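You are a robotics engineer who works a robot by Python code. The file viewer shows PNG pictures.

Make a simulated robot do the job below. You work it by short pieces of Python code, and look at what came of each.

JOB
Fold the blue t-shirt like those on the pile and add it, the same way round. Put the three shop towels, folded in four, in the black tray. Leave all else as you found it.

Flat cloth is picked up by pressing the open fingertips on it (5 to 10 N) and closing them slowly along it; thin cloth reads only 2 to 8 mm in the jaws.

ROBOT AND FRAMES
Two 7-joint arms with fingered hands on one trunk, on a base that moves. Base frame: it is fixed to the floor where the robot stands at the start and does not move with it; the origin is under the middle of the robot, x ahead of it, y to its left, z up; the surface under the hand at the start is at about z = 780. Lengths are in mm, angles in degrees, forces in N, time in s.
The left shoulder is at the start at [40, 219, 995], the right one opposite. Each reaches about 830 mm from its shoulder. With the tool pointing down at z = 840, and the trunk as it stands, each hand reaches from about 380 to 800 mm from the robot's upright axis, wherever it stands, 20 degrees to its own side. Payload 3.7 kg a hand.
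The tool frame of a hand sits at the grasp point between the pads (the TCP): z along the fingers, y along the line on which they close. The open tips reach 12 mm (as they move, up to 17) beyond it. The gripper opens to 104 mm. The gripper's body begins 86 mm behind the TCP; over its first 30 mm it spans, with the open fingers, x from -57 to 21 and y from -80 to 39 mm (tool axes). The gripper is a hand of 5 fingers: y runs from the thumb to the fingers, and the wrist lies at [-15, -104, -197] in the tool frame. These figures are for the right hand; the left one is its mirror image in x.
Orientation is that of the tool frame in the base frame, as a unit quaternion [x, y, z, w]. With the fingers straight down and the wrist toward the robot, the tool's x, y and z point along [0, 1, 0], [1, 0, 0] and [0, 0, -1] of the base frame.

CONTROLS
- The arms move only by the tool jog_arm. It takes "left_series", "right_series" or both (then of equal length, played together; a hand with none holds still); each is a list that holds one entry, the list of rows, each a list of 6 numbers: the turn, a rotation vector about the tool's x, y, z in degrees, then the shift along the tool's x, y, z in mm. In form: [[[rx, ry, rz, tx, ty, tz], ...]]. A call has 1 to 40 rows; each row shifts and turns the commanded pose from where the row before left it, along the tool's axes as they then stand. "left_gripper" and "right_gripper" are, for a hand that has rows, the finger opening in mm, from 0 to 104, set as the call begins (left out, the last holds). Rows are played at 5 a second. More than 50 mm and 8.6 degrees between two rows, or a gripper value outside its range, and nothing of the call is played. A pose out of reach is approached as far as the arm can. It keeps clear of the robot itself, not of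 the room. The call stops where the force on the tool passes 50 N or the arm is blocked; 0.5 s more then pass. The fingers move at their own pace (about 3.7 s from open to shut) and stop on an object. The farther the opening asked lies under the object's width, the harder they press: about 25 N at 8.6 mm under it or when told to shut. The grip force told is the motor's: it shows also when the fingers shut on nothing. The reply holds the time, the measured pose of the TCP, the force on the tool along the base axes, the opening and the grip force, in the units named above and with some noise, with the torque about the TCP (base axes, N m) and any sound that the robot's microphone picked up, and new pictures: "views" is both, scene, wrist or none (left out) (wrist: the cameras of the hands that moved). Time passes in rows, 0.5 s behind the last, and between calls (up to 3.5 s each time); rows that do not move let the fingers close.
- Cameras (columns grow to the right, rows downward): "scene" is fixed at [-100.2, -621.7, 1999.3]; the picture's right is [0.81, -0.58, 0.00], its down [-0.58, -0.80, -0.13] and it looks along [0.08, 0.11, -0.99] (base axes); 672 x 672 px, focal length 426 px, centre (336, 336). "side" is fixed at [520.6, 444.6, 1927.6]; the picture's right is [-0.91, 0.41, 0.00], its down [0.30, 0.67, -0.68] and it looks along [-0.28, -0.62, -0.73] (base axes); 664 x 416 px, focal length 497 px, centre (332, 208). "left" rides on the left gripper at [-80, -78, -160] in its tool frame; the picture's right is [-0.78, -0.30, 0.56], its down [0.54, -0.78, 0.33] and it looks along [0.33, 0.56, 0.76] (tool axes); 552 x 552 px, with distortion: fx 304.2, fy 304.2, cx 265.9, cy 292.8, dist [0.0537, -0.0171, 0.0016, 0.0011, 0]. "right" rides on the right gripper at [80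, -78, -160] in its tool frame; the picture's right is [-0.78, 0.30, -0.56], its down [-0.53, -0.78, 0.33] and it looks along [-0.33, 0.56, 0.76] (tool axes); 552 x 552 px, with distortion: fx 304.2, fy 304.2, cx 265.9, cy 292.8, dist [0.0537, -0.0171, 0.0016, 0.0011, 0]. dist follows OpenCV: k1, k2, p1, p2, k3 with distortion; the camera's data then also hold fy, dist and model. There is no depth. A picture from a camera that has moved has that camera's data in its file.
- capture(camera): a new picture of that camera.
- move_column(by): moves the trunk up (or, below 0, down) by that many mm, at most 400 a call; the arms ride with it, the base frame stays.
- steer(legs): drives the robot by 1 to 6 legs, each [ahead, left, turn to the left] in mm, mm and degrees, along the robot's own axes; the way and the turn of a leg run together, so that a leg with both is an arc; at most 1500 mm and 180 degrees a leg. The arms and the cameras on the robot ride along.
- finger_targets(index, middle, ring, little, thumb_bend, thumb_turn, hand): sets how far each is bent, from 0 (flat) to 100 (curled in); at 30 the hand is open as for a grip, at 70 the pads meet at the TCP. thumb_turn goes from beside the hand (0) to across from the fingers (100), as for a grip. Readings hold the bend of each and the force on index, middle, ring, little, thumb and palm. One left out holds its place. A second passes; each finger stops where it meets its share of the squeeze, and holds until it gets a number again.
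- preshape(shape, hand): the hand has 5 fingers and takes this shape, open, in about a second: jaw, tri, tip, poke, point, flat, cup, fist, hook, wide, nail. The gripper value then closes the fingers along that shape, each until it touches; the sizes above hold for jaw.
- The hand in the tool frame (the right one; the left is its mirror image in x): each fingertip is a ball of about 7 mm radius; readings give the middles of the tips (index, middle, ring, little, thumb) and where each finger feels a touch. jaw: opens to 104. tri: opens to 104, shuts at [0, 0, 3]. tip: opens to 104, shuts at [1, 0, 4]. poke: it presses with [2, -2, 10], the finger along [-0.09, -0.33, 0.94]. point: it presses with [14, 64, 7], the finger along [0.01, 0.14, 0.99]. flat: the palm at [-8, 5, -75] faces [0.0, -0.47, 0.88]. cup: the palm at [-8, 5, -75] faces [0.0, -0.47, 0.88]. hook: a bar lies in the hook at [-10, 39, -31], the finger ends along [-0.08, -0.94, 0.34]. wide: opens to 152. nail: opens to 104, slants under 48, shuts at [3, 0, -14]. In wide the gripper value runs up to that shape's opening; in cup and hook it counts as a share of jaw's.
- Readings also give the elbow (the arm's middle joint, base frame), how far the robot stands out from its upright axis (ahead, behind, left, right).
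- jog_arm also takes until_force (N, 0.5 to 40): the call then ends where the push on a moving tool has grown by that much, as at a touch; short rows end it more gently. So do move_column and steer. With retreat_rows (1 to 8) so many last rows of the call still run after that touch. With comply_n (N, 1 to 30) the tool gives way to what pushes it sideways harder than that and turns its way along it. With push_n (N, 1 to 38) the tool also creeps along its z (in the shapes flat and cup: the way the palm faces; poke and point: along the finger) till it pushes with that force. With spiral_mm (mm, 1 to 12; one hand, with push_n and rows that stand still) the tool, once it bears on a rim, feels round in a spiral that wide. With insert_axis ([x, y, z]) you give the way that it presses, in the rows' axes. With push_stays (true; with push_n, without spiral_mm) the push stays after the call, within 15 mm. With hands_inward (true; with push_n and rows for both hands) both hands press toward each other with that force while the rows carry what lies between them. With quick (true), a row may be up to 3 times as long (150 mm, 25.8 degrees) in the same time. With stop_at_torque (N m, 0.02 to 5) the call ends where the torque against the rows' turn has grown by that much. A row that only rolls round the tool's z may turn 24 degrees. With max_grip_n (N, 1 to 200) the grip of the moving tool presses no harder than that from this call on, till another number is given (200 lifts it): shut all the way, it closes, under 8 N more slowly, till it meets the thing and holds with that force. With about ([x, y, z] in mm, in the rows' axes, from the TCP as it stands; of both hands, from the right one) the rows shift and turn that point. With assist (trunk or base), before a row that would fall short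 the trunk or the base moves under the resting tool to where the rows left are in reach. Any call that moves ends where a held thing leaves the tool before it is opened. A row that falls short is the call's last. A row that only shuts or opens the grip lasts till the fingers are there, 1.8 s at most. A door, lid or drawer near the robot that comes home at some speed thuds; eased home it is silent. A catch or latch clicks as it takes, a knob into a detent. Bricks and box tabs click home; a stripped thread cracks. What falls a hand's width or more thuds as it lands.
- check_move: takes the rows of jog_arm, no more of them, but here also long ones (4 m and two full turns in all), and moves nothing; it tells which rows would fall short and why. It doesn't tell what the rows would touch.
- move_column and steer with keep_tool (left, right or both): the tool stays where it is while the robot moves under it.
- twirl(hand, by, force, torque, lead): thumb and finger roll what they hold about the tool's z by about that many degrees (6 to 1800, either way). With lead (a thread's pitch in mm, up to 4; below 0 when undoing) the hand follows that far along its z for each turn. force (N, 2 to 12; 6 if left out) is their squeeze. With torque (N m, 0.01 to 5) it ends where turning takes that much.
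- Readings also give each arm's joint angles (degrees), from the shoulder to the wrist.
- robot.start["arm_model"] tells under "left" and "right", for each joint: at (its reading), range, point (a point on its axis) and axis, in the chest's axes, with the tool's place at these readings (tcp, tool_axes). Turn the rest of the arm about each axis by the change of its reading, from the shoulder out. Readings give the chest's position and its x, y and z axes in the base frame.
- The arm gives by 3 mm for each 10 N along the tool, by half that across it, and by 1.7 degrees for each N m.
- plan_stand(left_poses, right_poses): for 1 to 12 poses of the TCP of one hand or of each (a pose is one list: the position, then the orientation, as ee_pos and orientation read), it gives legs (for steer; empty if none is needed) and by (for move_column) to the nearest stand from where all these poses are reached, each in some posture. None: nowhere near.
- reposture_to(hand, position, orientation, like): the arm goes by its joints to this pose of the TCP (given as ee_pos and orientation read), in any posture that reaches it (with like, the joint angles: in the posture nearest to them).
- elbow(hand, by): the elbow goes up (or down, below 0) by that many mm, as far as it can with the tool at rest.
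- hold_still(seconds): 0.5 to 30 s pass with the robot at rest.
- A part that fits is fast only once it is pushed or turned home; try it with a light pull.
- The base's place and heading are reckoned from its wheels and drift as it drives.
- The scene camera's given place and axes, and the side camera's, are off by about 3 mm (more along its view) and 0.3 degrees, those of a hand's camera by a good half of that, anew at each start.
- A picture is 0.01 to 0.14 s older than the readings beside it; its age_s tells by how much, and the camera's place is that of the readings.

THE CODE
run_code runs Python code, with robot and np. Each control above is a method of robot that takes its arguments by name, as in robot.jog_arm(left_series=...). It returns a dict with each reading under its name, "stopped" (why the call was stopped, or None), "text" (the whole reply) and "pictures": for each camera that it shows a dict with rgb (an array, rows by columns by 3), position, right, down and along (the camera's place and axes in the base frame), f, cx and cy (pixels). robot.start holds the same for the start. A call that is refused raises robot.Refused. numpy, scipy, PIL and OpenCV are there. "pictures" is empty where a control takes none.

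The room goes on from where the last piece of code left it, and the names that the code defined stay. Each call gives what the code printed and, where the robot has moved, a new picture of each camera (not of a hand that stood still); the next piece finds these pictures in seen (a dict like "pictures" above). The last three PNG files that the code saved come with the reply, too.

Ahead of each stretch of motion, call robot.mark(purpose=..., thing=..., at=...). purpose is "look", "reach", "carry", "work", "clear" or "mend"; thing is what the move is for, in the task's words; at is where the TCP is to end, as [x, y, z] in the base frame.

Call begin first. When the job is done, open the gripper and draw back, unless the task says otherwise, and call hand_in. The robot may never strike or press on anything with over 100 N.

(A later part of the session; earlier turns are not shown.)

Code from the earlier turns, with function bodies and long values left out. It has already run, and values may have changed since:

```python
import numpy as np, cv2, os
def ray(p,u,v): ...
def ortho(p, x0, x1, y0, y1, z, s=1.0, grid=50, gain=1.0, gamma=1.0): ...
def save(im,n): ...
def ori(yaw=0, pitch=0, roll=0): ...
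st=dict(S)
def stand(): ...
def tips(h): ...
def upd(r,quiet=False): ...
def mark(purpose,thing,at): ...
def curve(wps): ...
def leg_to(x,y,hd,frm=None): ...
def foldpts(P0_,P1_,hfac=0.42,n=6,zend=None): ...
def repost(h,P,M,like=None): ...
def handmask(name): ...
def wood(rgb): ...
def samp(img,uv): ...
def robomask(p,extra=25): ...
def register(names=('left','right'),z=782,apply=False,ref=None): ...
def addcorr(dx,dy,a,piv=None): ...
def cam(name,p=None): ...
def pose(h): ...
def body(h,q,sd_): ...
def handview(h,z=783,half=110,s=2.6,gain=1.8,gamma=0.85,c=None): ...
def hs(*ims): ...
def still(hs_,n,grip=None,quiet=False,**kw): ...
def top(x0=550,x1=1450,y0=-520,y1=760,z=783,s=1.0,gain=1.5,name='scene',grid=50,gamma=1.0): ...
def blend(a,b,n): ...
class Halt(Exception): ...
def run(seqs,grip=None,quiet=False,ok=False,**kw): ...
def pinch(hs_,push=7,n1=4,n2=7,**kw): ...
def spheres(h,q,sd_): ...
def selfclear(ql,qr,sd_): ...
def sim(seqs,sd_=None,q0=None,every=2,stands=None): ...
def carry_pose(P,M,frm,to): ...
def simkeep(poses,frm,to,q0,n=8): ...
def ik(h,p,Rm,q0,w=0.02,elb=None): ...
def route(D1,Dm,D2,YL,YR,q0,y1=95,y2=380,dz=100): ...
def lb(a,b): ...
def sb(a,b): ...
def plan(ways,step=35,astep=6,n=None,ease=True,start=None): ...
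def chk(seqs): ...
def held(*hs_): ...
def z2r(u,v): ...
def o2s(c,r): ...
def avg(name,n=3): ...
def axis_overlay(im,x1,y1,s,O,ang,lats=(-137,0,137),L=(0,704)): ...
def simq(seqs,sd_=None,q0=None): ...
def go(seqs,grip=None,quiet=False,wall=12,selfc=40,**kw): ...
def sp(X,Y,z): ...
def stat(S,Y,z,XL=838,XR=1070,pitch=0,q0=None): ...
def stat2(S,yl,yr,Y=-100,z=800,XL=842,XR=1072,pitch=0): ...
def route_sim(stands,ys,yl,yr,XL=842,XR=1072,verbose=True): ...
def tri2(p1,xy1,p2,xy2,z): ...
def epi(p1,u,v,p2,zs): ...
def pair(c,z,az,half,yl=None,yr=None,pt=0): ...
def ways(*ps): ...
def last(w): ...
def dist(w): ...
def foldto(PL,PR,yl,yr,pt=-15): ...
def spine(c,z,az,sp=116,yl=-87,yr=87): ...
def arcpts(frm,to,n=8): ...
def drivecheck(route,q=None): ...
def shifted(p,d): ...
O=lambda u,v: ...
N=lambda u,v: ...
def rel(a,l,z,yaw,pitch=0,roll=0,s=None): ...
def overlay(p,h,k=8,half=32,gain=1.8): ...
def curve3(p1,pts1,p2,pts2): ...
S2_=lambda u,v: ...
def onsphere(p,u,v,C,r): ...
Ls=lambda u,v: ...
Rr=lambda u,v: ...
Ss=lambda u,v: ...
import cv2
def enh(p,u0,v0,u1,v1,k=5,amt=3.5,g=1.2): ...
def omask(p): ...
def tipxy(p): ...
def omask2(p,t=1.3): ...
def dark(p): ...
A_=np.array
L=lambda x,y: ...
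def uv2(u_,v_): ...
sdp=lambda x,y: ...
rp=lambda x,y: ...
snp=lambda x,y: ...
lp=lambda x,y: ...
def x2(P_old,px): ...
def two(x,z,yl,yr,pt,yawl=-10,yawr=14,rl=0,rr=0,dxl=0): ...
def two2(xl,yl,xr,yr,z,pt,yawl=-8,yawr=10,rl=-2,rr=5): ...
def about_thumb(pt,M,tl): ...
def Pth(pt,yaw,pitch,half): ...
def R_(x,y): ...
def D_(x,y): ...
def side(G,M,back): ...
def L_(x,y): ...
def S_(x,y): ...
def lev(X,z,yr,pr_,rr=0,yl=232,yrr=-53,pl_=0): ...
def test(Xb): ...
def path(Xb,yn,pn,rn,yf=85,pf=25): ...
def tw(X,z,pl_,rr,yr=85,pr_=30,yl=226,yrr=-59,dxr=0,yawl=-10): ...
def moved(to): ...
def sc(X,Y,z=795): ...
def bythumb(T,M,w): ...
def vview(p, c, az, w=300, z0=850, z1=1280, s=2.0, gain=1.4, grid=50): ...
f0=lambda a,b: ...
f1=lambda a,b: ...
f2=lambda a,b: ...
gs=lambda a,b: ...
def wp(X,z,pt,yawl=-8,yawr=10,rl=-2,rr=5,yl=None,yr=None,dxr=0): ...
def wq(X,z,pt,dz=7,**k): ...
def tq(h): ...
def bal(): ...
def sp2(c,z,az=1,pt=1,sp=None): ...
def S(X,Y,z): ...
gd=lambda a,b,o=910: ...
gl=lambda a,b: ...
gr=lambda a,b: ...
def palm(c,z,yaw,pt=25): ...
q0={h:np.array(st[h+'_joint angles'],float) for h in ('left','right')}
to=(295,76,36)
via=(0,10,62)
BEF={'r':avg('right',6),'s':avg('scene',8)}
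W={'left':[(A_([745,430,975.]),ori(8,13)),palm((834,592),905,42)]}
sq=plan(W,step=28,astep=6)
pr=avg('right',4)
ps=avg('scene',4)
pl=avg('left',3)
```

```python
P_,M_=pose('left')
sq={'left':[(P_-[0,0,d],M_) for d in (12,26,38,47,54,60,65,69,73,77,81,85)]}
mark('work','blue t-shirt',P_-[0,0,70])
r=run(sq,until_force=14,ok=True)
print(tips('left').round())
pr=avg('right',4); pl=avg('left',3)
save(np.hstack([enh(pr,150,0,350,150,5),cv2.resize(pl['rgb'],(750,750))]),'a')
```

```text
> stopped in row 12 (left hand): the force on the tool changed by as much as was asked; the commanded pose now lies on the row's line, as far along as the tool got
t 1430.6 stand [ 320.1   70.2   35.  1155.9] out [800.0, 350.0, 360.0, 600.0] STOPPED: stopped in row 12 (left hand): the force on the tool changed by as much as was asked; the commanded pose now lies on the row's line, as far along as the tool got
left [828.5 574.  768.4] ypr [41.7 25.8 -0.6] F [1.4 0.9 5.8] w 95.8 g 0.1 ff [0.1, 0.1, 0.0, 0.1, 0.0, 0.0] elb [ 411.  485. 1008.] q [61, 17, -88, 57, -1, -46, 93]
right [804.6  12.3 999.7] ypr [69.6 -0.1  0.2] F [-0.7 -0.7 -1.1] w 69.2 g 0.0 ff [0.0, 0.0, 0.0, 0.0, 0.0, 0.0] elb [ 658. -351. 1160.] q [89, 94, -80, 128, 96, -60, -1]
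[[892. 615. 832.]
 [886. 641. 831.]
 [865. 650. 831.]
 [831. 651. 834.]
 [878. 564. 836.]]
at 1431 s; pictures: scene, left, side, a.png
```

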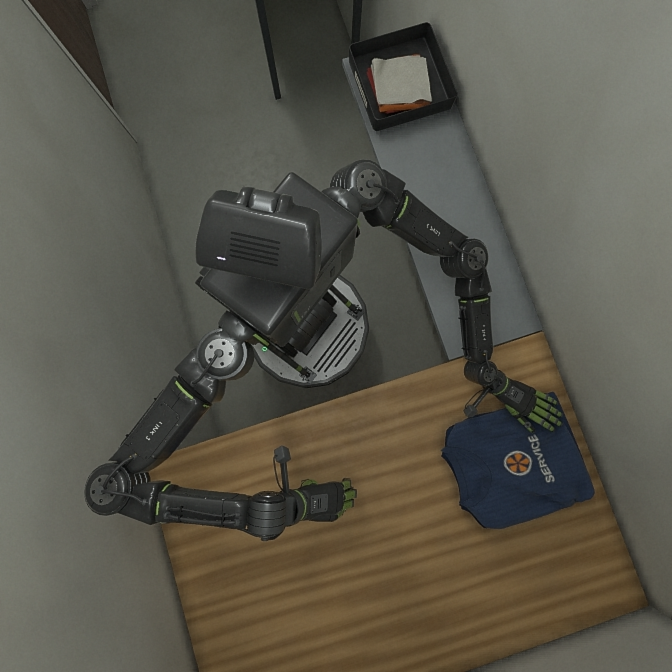

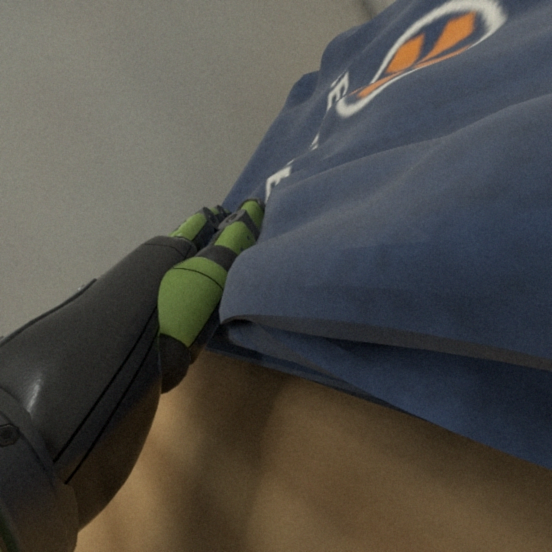

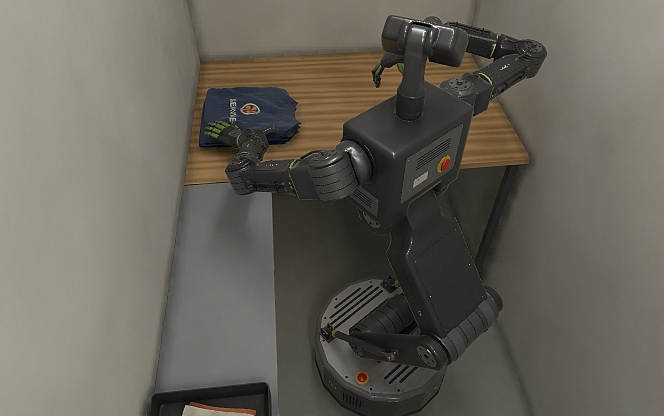

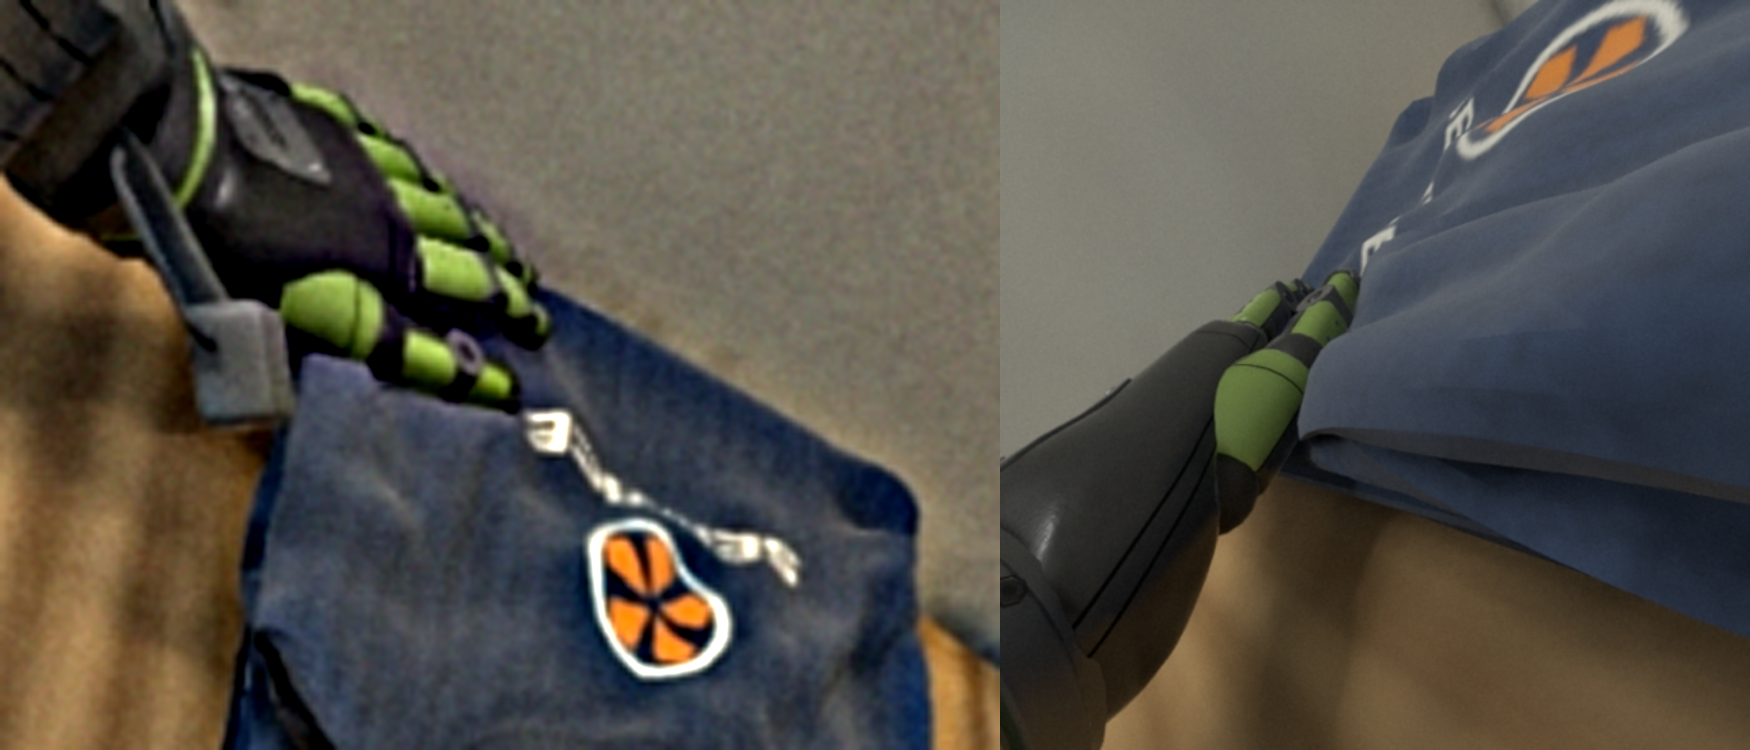

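```python
P_,M_=pose('left')
W={'left':[(P_+[0,0,30],M_),(P_+[0,-8,60],M_),(P_+[3,-45,85],ori(46,25))]}
sq=plan(W,step=13)
go(sq,selfc=30)
pr=avg('right',5); pl=avg('left',3); ps=avg('scene',6); sd=avg('side',6)
save(np.hstack([enh(BEF['r'],180,0,350,150,5),enh(pr,180,0,350,150,5)]),'a')
save(enh(sd,185,70,315,160,8),'b')
```

```text
sim left 11 rows (33, 'palm-shelf', 0) ikerr 0.0 q [68, 16, -86, 71, 7, -66, 87] elb [ 423.  495. 1040.]
   self (194, 'Lelb-chest', 0)
t 1433.3 stand [ 320.1   70.2   35.  1155.9] out [780.0, 350.0, 360.0, 600.0] 
left [831.1 528.5 849.7] ypr [46.2 24.3  0.5] F [0.9 0.5 0.2] w 95.8 g 0.1 ff [0.1, 0.0, 0.0, 0.0, 0.0, 0.0] elb [ 423.  494. 1039.] q [67, 17, -86, 72, 8, -66, 86]
right [804.6  12.3 999.7] ypr [69.6 -0.1  0.2] F [-1.  -0.1 -1. ] w 69.2 g 0.1 ff [0.0, 0.0, 0.1, 0.0, 0.0, 0.1] elb [ 657. -351. 1160.] q [89, 94, -80, 128, 96, -60, -1]
at 1433 s; pictures: scene, left, side, a.png, b.png
```

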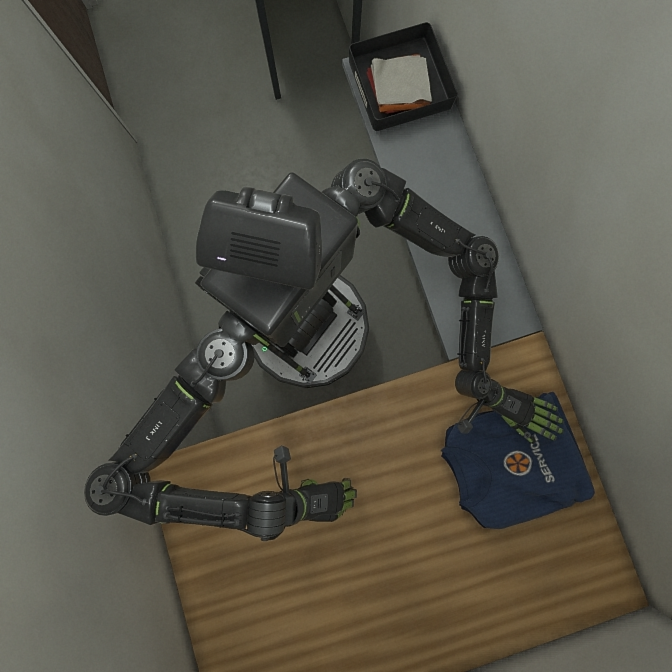

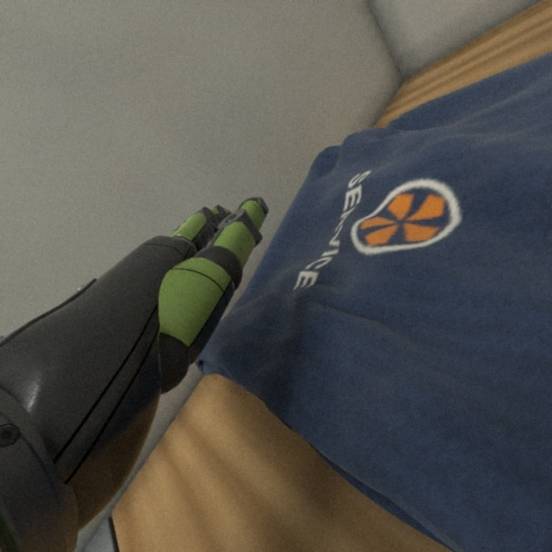

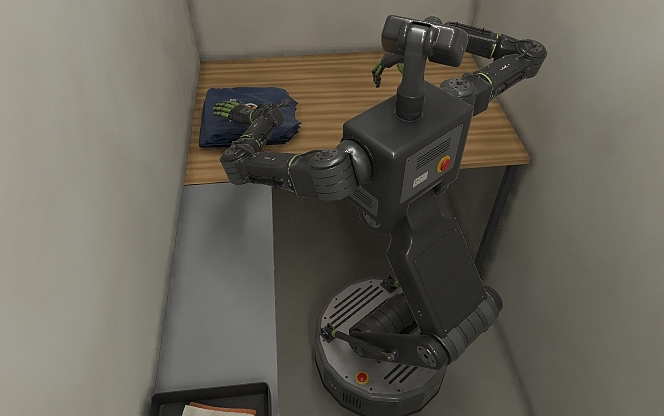

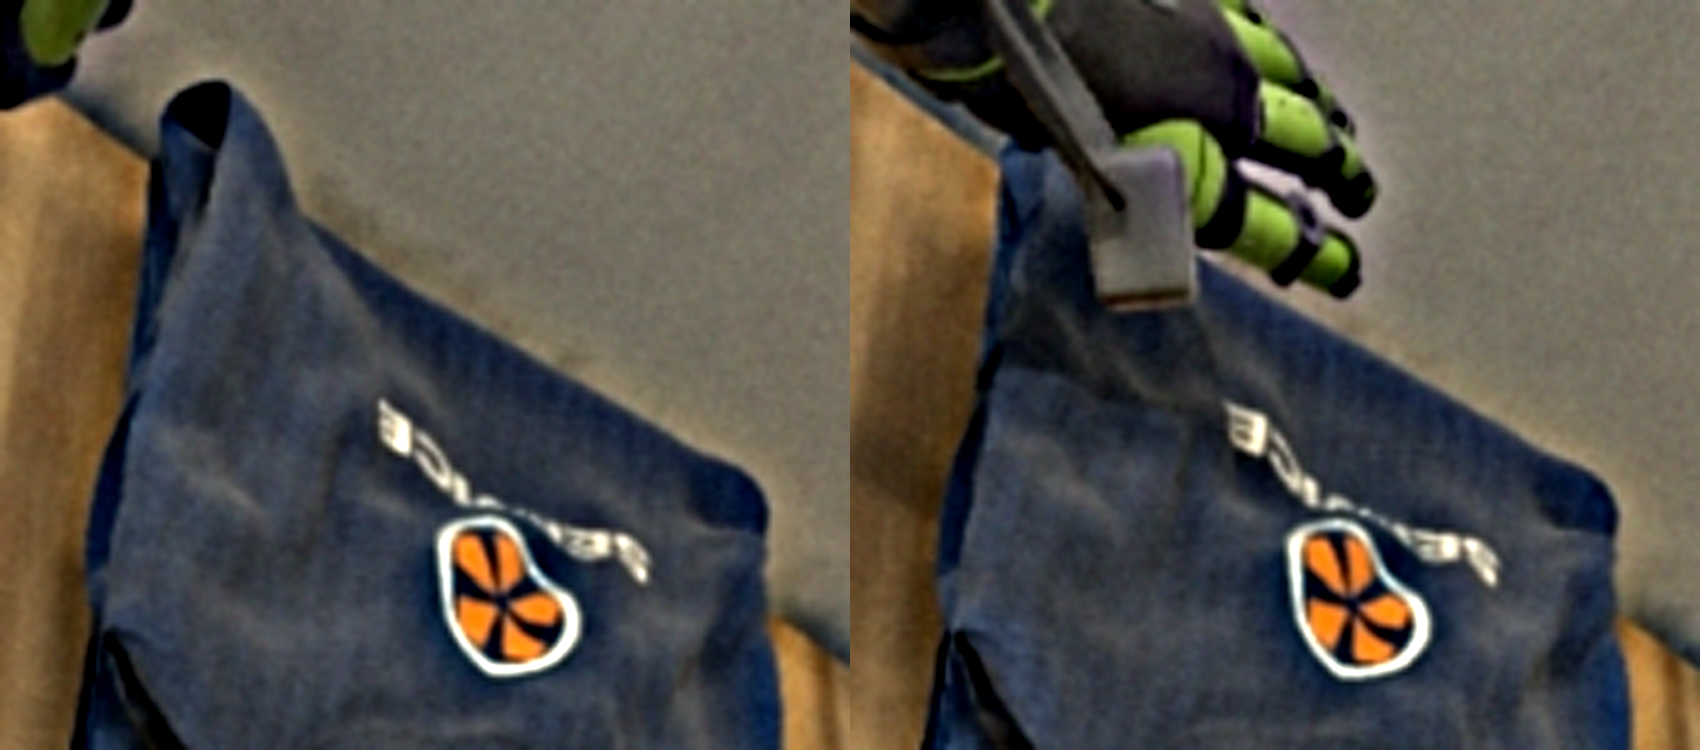

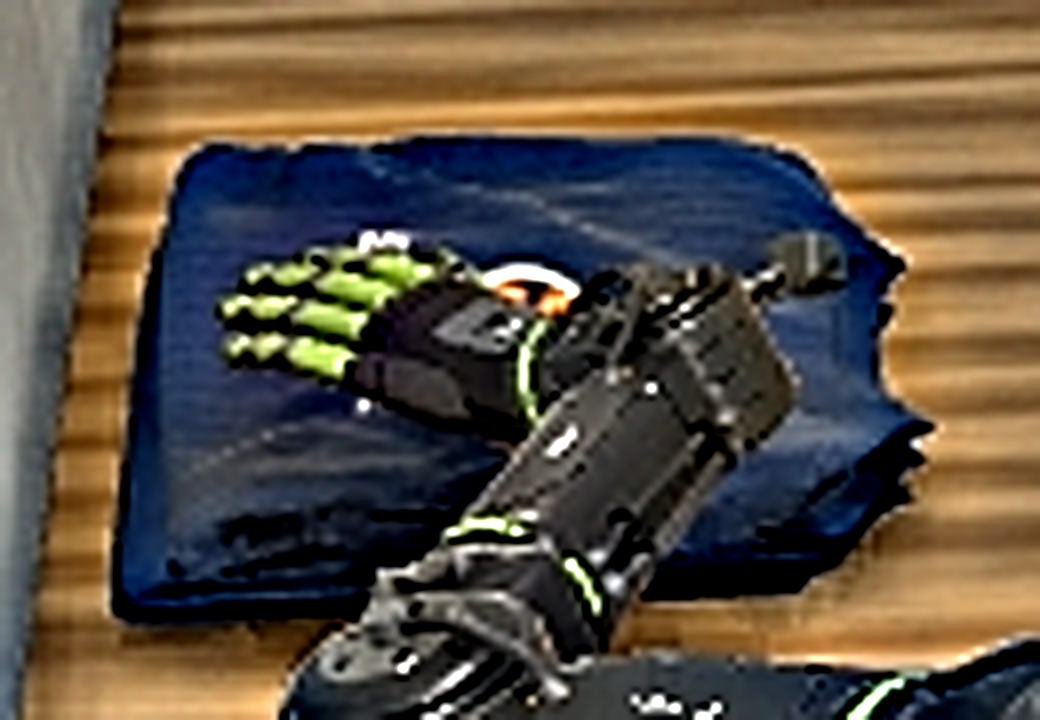

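```python
G1=palm((836,497),836,50)
W={'left':[(G1[0]+[0,4,62],G1[1]),(G1[0]+[0,0,25],G1[1]),(G1[0]+[0,0,8],G1[1])]}
sq=plan(W,step=12); go(sq,selfc=30)
P_,M_=pose('left')
run({'left':[(P_-[0,0,d],M_) for d in (4,8,12,16,20)]},until_force=9,ok=True)
P_,M_=pose('left')
W={'left':[(P_+[0,0,35],M_),(P_+[-12,-18,85],ori(46,22)),(P_+[-40,-80,130],ori(35,16))]}
sq=plan(W,step=16); go(sq,selfc=30)
pr=avg('right',5); pl=avg('left',4); ps=avg('scene',8); sd=avg('side',6)
save(np.hstack([enh(BEF['r'],180,0,350,230,4),enh(pr,180,0,350,230,4)]),'a')
save(enh(sd,185,70,315,160,8),'b')
```

```text
sim left 12 rows (37, 'palm-shelf', 11) ikerr 0.0 q [61, 6, -90, 62, -1, -69, 97] elb [ 444.  445. 1000.]
   self (169, 'Lelb-chest', 11)
t 1436.2 stand [ 320.1   70.2   35.  1156.1] out [750.0, 350.0, 310.0, 600.0] 
left [830.4 478.3 776.7] ypr [50.1 24.9 -0. ] F [1.1 0.4 1.8] w 95.8 g 0.0 ff [0.1, 0.0, 0.0, 0.1, 0.1, 0.0] elb [ 442.  447. 1001.] q [61, 8, -90, 63, -1, -69, 97]
right [804.7  12.2 999.8] ypr [69.6 -0.1  0.2] F [-0.8 -0.5 -0.9] w 69.2 g 0.0 ff [0.0, 0.0, 0.1, 0.0, 0.0, 0.0] elb [ 657. -351. 1160.] q [89, 94, -80, 128, 96, -60, -1]
  > stopped in row 5 (left hand): the force on the tool changed by as much as was asked; the commanded pose now lies on the row's line, as far along as the tool got
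t 1438.0 stand [ 320.1   70.2   35.  1156. ] out [740.0, 350.0, 300.0, 600.0] STOPPED: stopped in row 5 (left hand): the force on the tool changed by as much as was asked; the commanded pose now lies on the row's line, as far along as the tool got
left [832.1 478.9 769.5] ypr [49.9 26.2  0.1] F [0.9 1.  5.9] w 95.8 g 0.1 ff [0.0, 0.1, 0.1, 0.0, 0.0, 0.0] elb [443. 442. 995.] q [59, 7, -90, 61, -3, -68, 99]
right [804.6  12.3 999.6] ypr [69.6 -0.1  0.2] F [-0.6 -0.5 -0.9] w 69.2 g 0.0 ff [0.1, 0.0, 0.0, 0.0, 0.0, 0.0] elb [ 658. -351. 1160.] q [89, 94, -80, 128, 96, -60, -1]
sim left 14 rows (35, 'palm-table', 0) ikerr 0.0 q [71, 16, -84, 94, 20, -81, 80] elb [ 426.  499. 1055.]
   self (167, 'Lelb-chest', 0)
t 1441.5 stand [ 320.1   70.2   35.  1156.3] out [680.0, 350.0, 360.0, 600.0] 
left [792.3 399.8 898.3] ypr [35.2 14.8 -0.3] F [0.6 0.4 0.7] w 0.0 g 0.0 ff [0.0, 0.0, 0.1, 0.0, 0.0, 0.0] elb [ 425.  500. 1054.] q [70, 17, -82, 95, 21, -81, 79]
right [804.7  12.2 999.6] ypr [69.6 -0.1  0.2] F [-0.7 -0.8 -1. ] w 69.2 g 0.1 ff [0.1, 0.0, 0.1, 0.0, 0.0, 0.1] elb [ 657. -352. 1161.] q [89, 94, -80, 128, 96, -60, -1]
at 1442 s; pictures: scene, left, side, a.png, b.png
```

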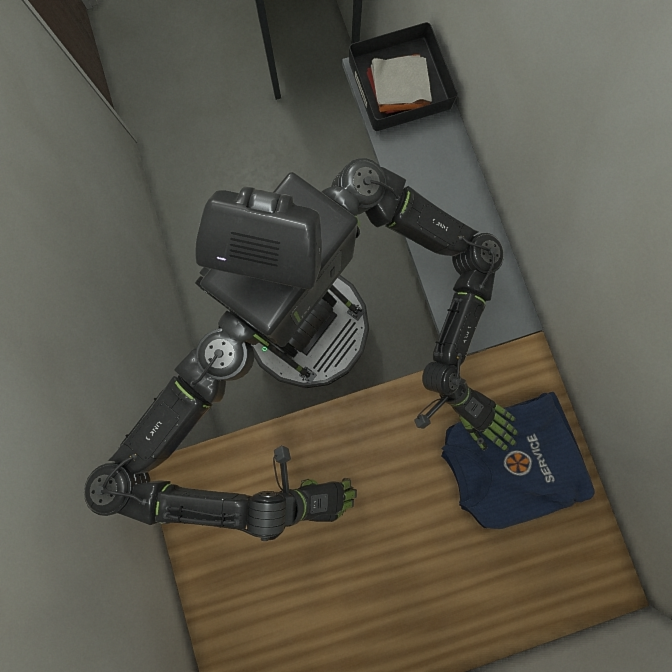

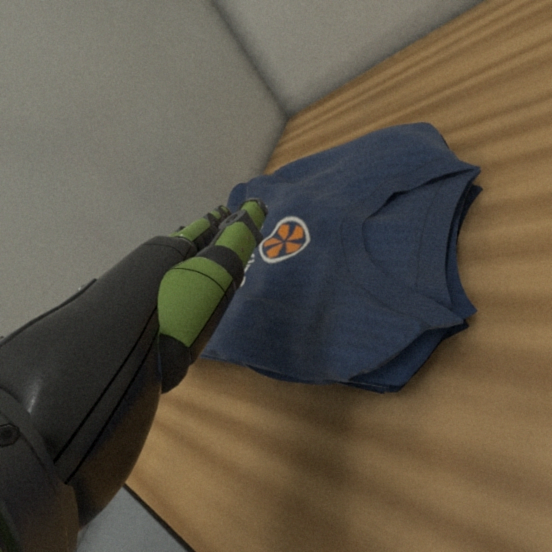

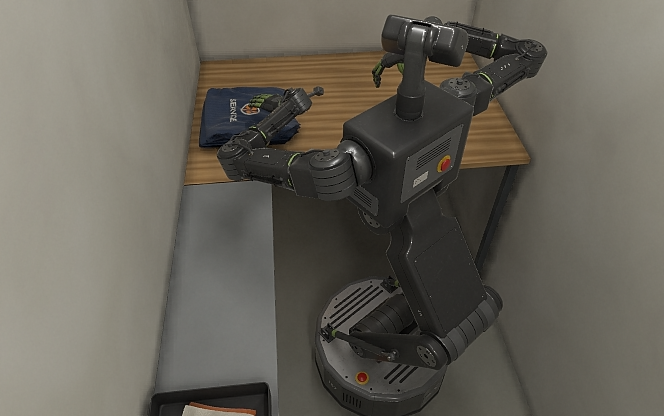

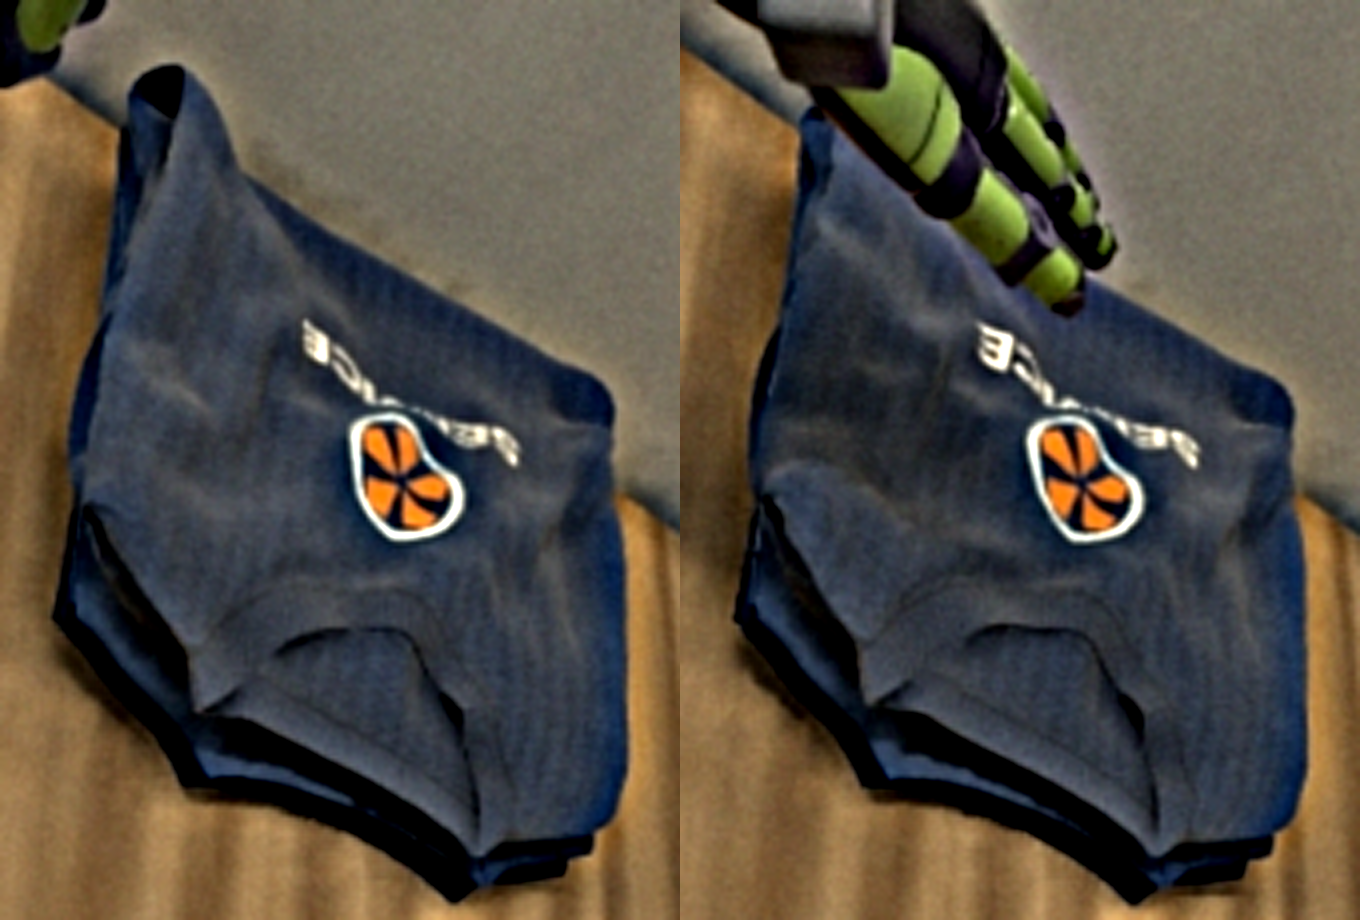

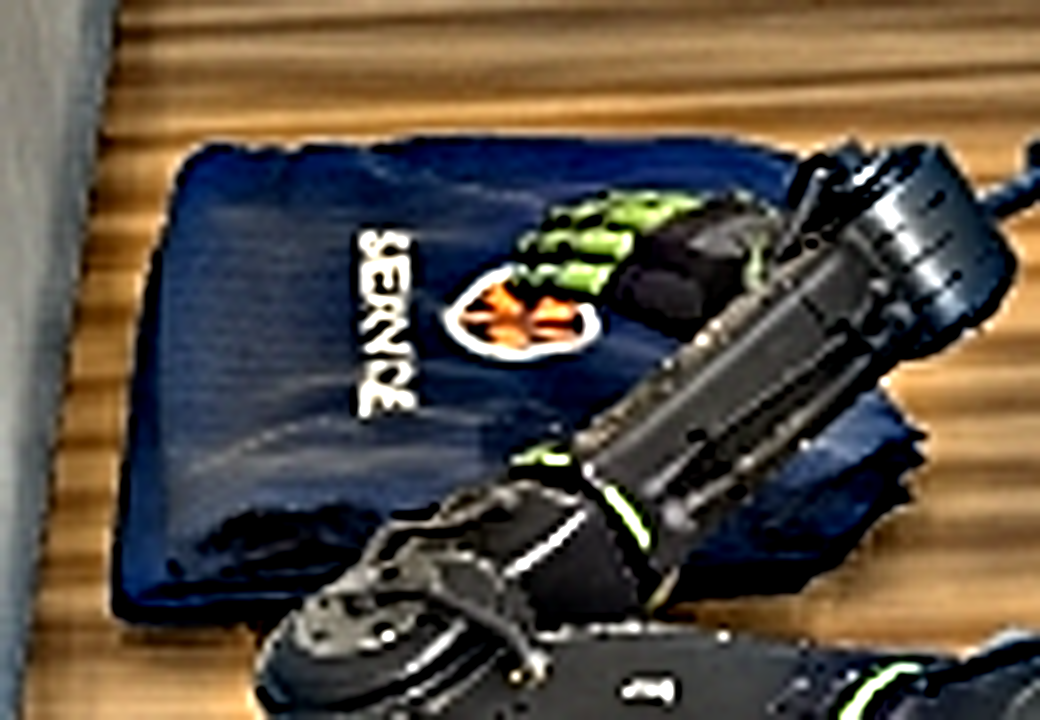

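```python
gd=lambda a,b:(185+(a+.5)/8-.5,70+(b+.5)/8-.5)
for a,b in [(215,145),(300,152),(420,137),(560,138),(700,138)]:
    o,d=ray(sd,*gd(a,b)); print([(o+d*(X-o[0])/d[0]).round().tolist() for X in (1070,1085)])
save(np.hstack([enh(pl,215,105,495,405,3),cv2.resize(ortho(ps,750,1150,270,720,840,2.25,50,2.2),(1012,900))]),'a')
gr=lambda a,b:(180+(a-680+.5)/4-.5,(b+.5)/4-.5)
for nm,p in [('far fold',(1275,378)),('step',(1285,430)),('near shoulder',(770,495))]:
    o,d=ray(pr,*gr(*p)); print(nm,[(o+d*(Y-o[1])/d[1]).round().tolist() for Y in (380,400,600,640,660)])
```

```text
[[1070.0, 635.0, 865.0], [1085.0, 637.0, 855.0]]
[[1070.0, 596.0, 858.0], [1085.0, 598.0, 848.0]]
[[1070.0, 539.0, 862.0], [1085.0, 541.0, 852.0]]
[[1070.0, 474.0, 857.0], [1085.0, 475.0, 847.0]]
[[1070.0, 408.0, 852.0], [1085.0, 408.0, 842.0]]
far fold [[921.0, 380.0, 978.0], [932.0, 400.0, 969.0], [1037.0, 600.0, 880.0], [1058.0, 640.0, 863.0], [1069.0, 660.0, 854.0]]
step [[937.0, 380.0, 967.0], [948.0, 400.0, 958.0], [1061.0, 600.0, 863.0], [1084.0, 640.0, 845.0], [1095.0, 660.0, 835.0]]
near shoulder [[797.0, 380.0, 844.0], [801.0, 400.0, 828.0], [846.0, 600.0, 675.0], [855.0, 640.0, 644.0], [860.0, 660.0, 629.0]]
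at 1442 s; pictures: a.png
```

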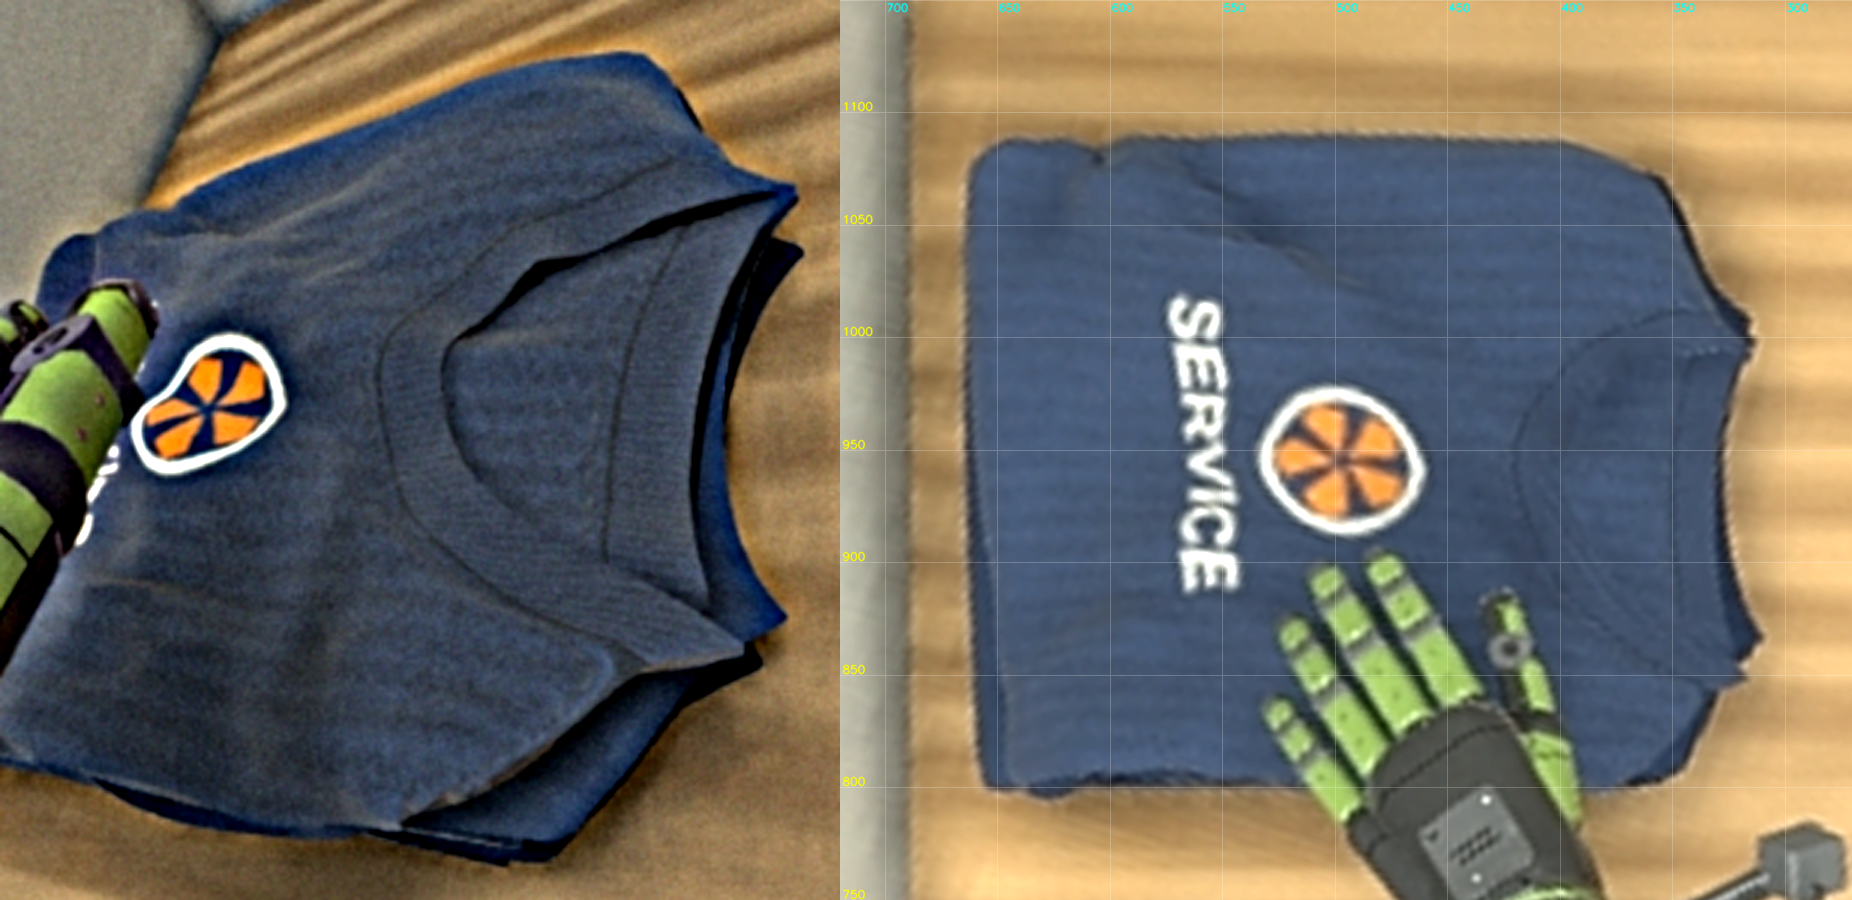

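```python
q0={h:np.array(st[h+'_joint angles'],float) for h in ('left','right')}
for to in [(380,100,32),(400,105,30),(415,110,30)]:
    print('---',to); drivecheck([to])
    mv=moved(to); sd_=np.array([*to,stand()[3]])
    for c,yaw,pt in [((1030,590),28,22),((1030,590),18,22),((1040,490),22,22)]:
        sq=plan({'left':[palm(c,900,yaw,pt),palm(c,832,yaw,pt)]},start=mv)
        print(c,yaw,simq(sq,sd_,q0)[1].replace('\n',' '))
```

```text
--- (380, 100, 32)
drive ((67, 'elb-Rwall', 'right'), [327.0, 74.0, 35.0])
(1030, 590) 28 sim left 11 rows (40, 'palm-shelf', 10) ikerr 32.3 q [66, -8, -88, 8, 26, -14, 60] elb [ 573.  405. 1032.]    self (157, 'Lelb-chest', 10) 
(1030, 590) 18 sim left 11 rows (40, 'palm-shelf', 10) ikerr 32.1 q [66, -6, -72, 8, 64, -8, 2] elb [ 567.  419. 1032.]    self (160, 'Lelb-chest', 10) 
(1040, 490) 22 sim left 10 rows (34, 'palm-shelf', 9) ikerr 14.9 q [65, -15, -91, 8, 24, -15, 64] elb [ 582.  367. 1030.]    self (143, 'Lelb-chest', 9) 
--- (400, 105, 30)
drive ((67, 'elb-Rwall', 'right'), [330.0, 75.0, 34.0])
(1030, 590) 28 sim left 11 rows (31, 'palm-shelf', 10) ikerr 6.8 q [66, -6, -86, 8, 26, -14, 59] elb [ 598.  413. 1029.]    self (158, 'Lelb-chest', 10) 
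(1030, 590) 18 sim left 11 rows (31, 'palm-shelf', 10) ikerr 6.8 q [65, -3, -74, 8, 71, -8, -1] elb [ 592.  429. 1028.]    self (162, 'Lelb-chest', 10) 
(1040, 490) 22 sim left 9 rows (28, 'palm-table', 8) ikerr 0.1 q [64, -3, -89, 29, 12, -26, 74] elb [ 589.  426. 1019.]    self (159, 'Lelb-chest', 8) 
--- (415, 110, 30)
drive ((67, 'elb-Rwall', 'right'), [332.0, 76.0, 34.0])
(1030, 590) 28 sim left 11 rows (28, 'palm-table', 10) ikerr 0.0 q [64, 3, -85, 26, 15, -23, 70] elb [ 591.  460. 1021.]    self (170, 'Lelb-chest', 10) 
(1030, 590) 18 sim left 11 rows (28, 'palm-table', 10) ikerr 0.0 q [65, 6, -87, 26, 37, -12, 46] elb [ 583.  475. 1023.]    self (178, 'Lelb-chest', 10) 
(1040, 490) 22 sim left 9 rows (28, 'palm-table', 8) ikerr 0.0 q [63, 2, -88, 40, 9, -32, 77] elb [ 588.  456. 1013.]    self (166, 'Lelb-chest', 8)
at 1442 s; pictures: none, as the robot has not moved
```

```python
to=(416,108,30)
G2=palm((1030,588),832,26,22)
mark('reach','blue t-shirt',G2[0])
upd(robot.steer(legs=[leg_to(*to)]))
pl=avg('left',3); pr=avg('right',3); ps=avg('scene',4)
save(np.hstack([ortho(p,780,1120,280,700,848,1.4,50,1.8) for p in (ps,pl,pr)]),'a')
sq=plan({'left':[(G2[0]+[-6,-6,66],G2[1]),(G2[0]+[0,0,40],G2[1]),G2]},step=22); print(simq(sq)[1])
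```

```text
t 1443.3 stand [ 419.1  103.7   30.  1156.5] out [680.0, 350.0, 350.0, 600.0] 
left [915.8 397.7 898. ] ypr [30.7 14.7 -0.3] F [0.9 0.5 0.4] w 0.0 g 0.1 ff [0.0, 0.0, 0.0, 0.0, 0.0, 0.1] elb [ 557.  527. 1054.] q [70, 17, -82, 95, 21, -81, 79]
right [896.5  11.2 999.6] ypr [64.9 -0.2  0.2] F [-0.1 -0.7 -0.7] w 69.2 g 0.0 ff [0.1, 0.0, 0.0, 0.0, 0.0, 0.0] elb [ 720. -340. 1161.] q [89, 94, -80, 128, 96, -60, -1]
sim left 16 rows (28, 'palm-table', 15) ikerr 0.0 q [64, 5, -85, 29, 17, -21, 68] elb [ 587.  466. 1020.]
   self (175, 'Lelb-chest', 15)
at 1443 s; pictures: scene, right, left, side, a.png
```

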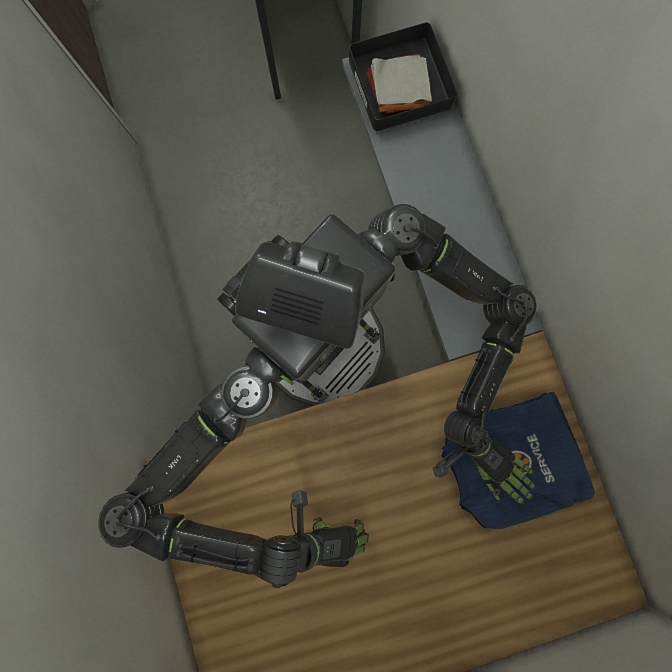

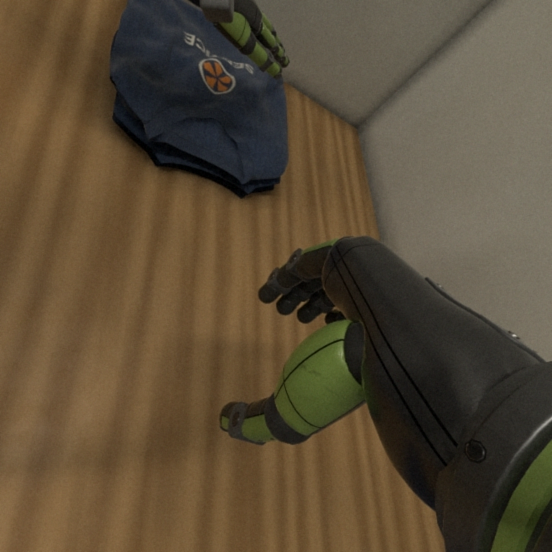

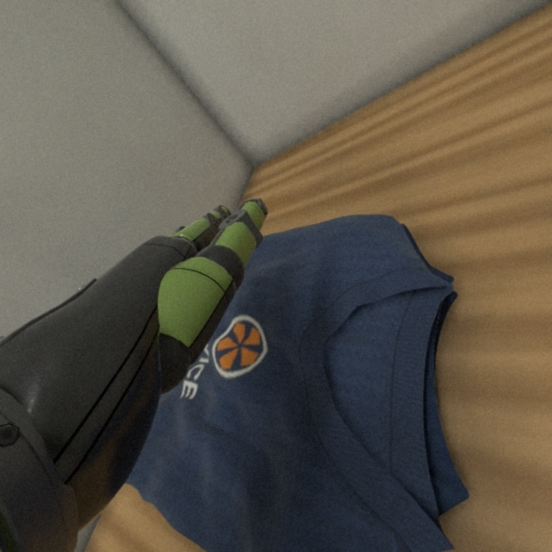

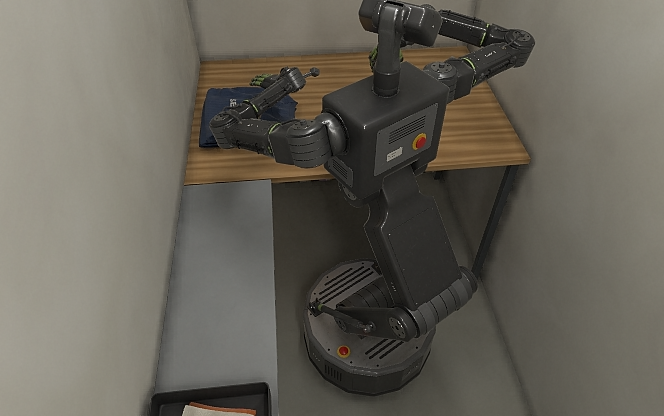

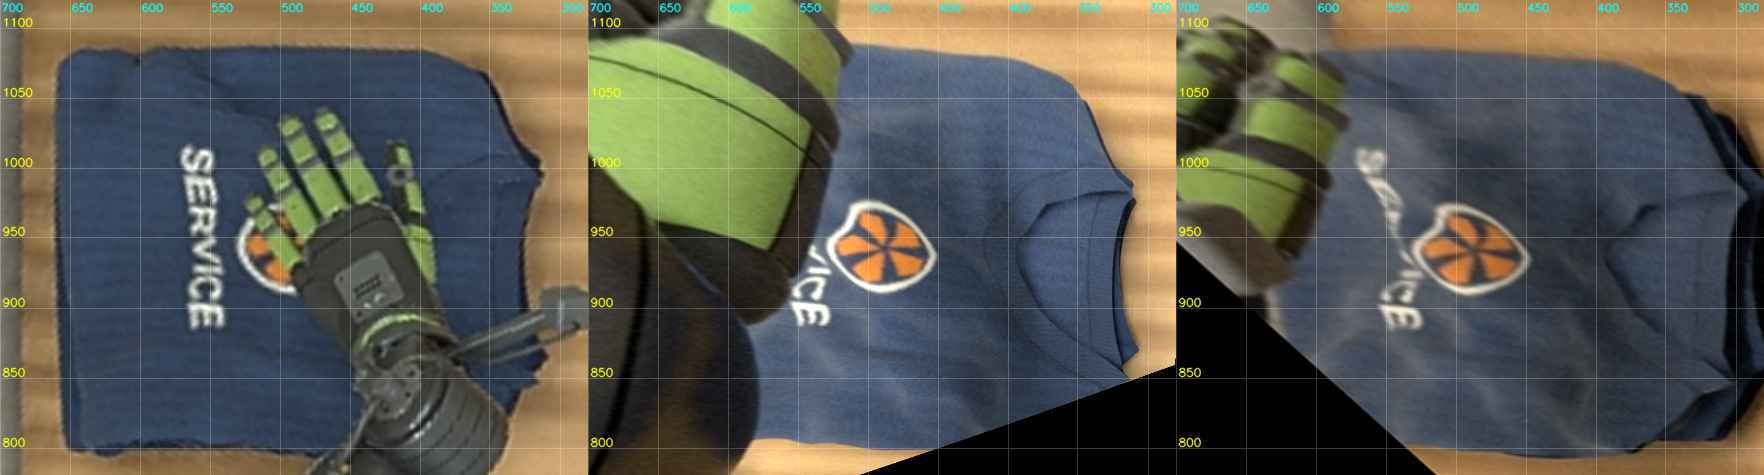

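```python
import inspect
print(pose('left')[0], pose('right')[0], stand())
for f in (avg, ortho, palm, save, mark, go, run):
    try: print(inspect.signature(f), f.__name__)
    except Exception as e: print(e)
ps=avg('scene',4); pd=avg('side',4)
save(ps['rgb'],'a'); save(pd['rgb'],'b')
pl=avg('left',3); save(pl['rgb'],'c')
```

```text
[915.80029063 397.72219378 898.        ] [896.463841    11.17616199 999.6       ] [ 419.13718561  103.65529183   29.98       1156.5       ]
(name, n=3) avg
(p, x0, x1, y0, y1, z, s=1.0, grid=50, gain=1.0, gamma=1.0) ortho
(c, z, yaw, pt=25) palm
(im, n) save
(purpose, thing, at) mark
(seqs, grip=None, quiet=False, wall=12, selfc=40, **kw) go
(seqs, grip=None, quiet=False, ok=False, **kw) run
at 1443 s; pictures: a.png, b.png, c.png
```

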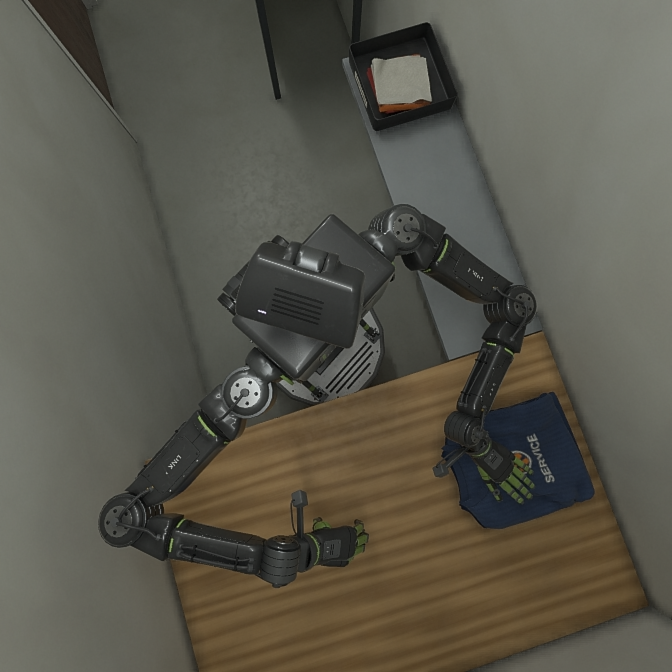

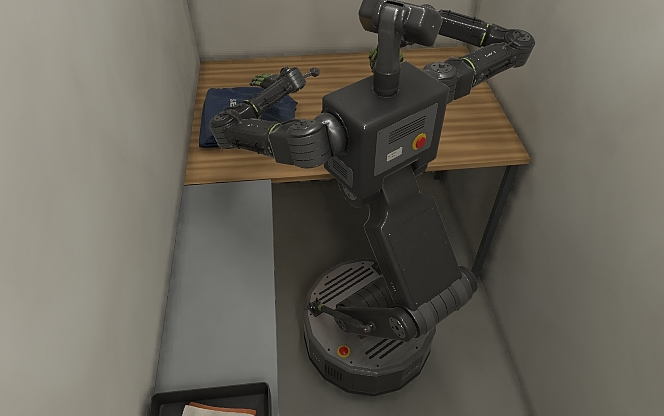

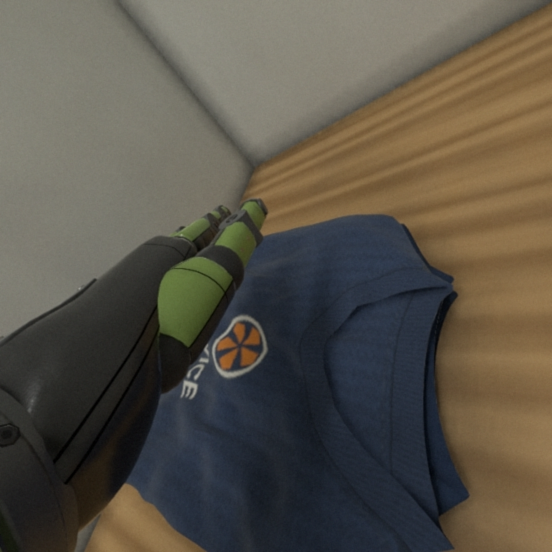

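```python
G2=palm((1030,588),832,26,22)
print(G2[0])
mark('reach','blue t-shirt',G2[0]+[0,0,10])
go(plan({'left':[(G2[0]+[-6,-6,66],G2[1]),(G2[0]+[0,0,40],G2[1]),(G2[0]+[0,0,10],G2[1])]},step=20),selfc=30)
mark('work','blue t-shirt',G2[0])
P_,M_=pose('left')
r=run({'left':[(P_-[0,0,d],M_) for d in (4,8,12,16,20)]},until_force=9,ok=True)
print(pose('left')[0])
```

```text
[1014.14656364  571.36694692  765.29195879]
sim left 16 rows (38, 'palm-table', 15) ikerr 0.0 q [65, 7, -85, 32, 17, -24, 67] elb [ 583.  475. 1023.]
   self (180, 'Lelb-chest', 15)
t 1447.2 stand [ 419.   103.6   30.  1156.4] out [850.0, 350.0, 310.0, 600.0] 
left [1015.   571.5  776. ] ypr [25.7 22.1 -0.1] F [0.8 0.1 3.1] w 0.0 g 0.0 ff [0.0, 0.0, 0.1, 0.0, 0.0, 0.0] elb [ 579.  479. 1018.] q [64, 8, -80, 34, 15, -25, 65]
right [896.3  11.1 999.8] ypr [64.9 -0.1  0.2] F [-0.8 -0.2 -1. ] w 69.2 g 0.1 ff [0.0, 0.0, 0.0, 0.0, 0.1, 0.0] elb [ 719. -340. 1160.] q [89, 94, -80, 128, 96, -60, -1]
  > stopped in row 5 (left hand): the force on the tool changed by as much as was asked; the commanded pose now lies on the row's line, as far along as the tool got
t 1448.9 stand [ 419.   103.6   30.  1156.4] out [850.0, 350.0, 300.0, 600.0] STOPPED: stopped in row 5 (left hand): the force on the tool changed by as much as was asked; the commanded pose now lies on the row's line, as far along as the tool got
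left [1017.1  572.5  771.4] ypr [25.7 23.1 -0.1] F [0.1 0.3 5.9] w 0.0 g 0.0 ff [0.1, 0.0, 0.0, 0.0, 0.0, 0.1] elb [ 582.  471. 1015.] q [63, 6, -79, 31, 12, -22, 66]
right [896.   11.  999.9] ypr [64.9 -0.1  0.2] F [-0.6 -0.4 -0.7] w 69.2 g 0.0 ff [0.0, 0.0, 0.1, 0.1, 0.1, 0.0] elb [ 720. -339. 1160.] q [89, 94, -80, 128, 96, -60, -1]
[1017.08962609  572.478683    771.4       ]
at 1449 s; pictures: scene, left, side
```

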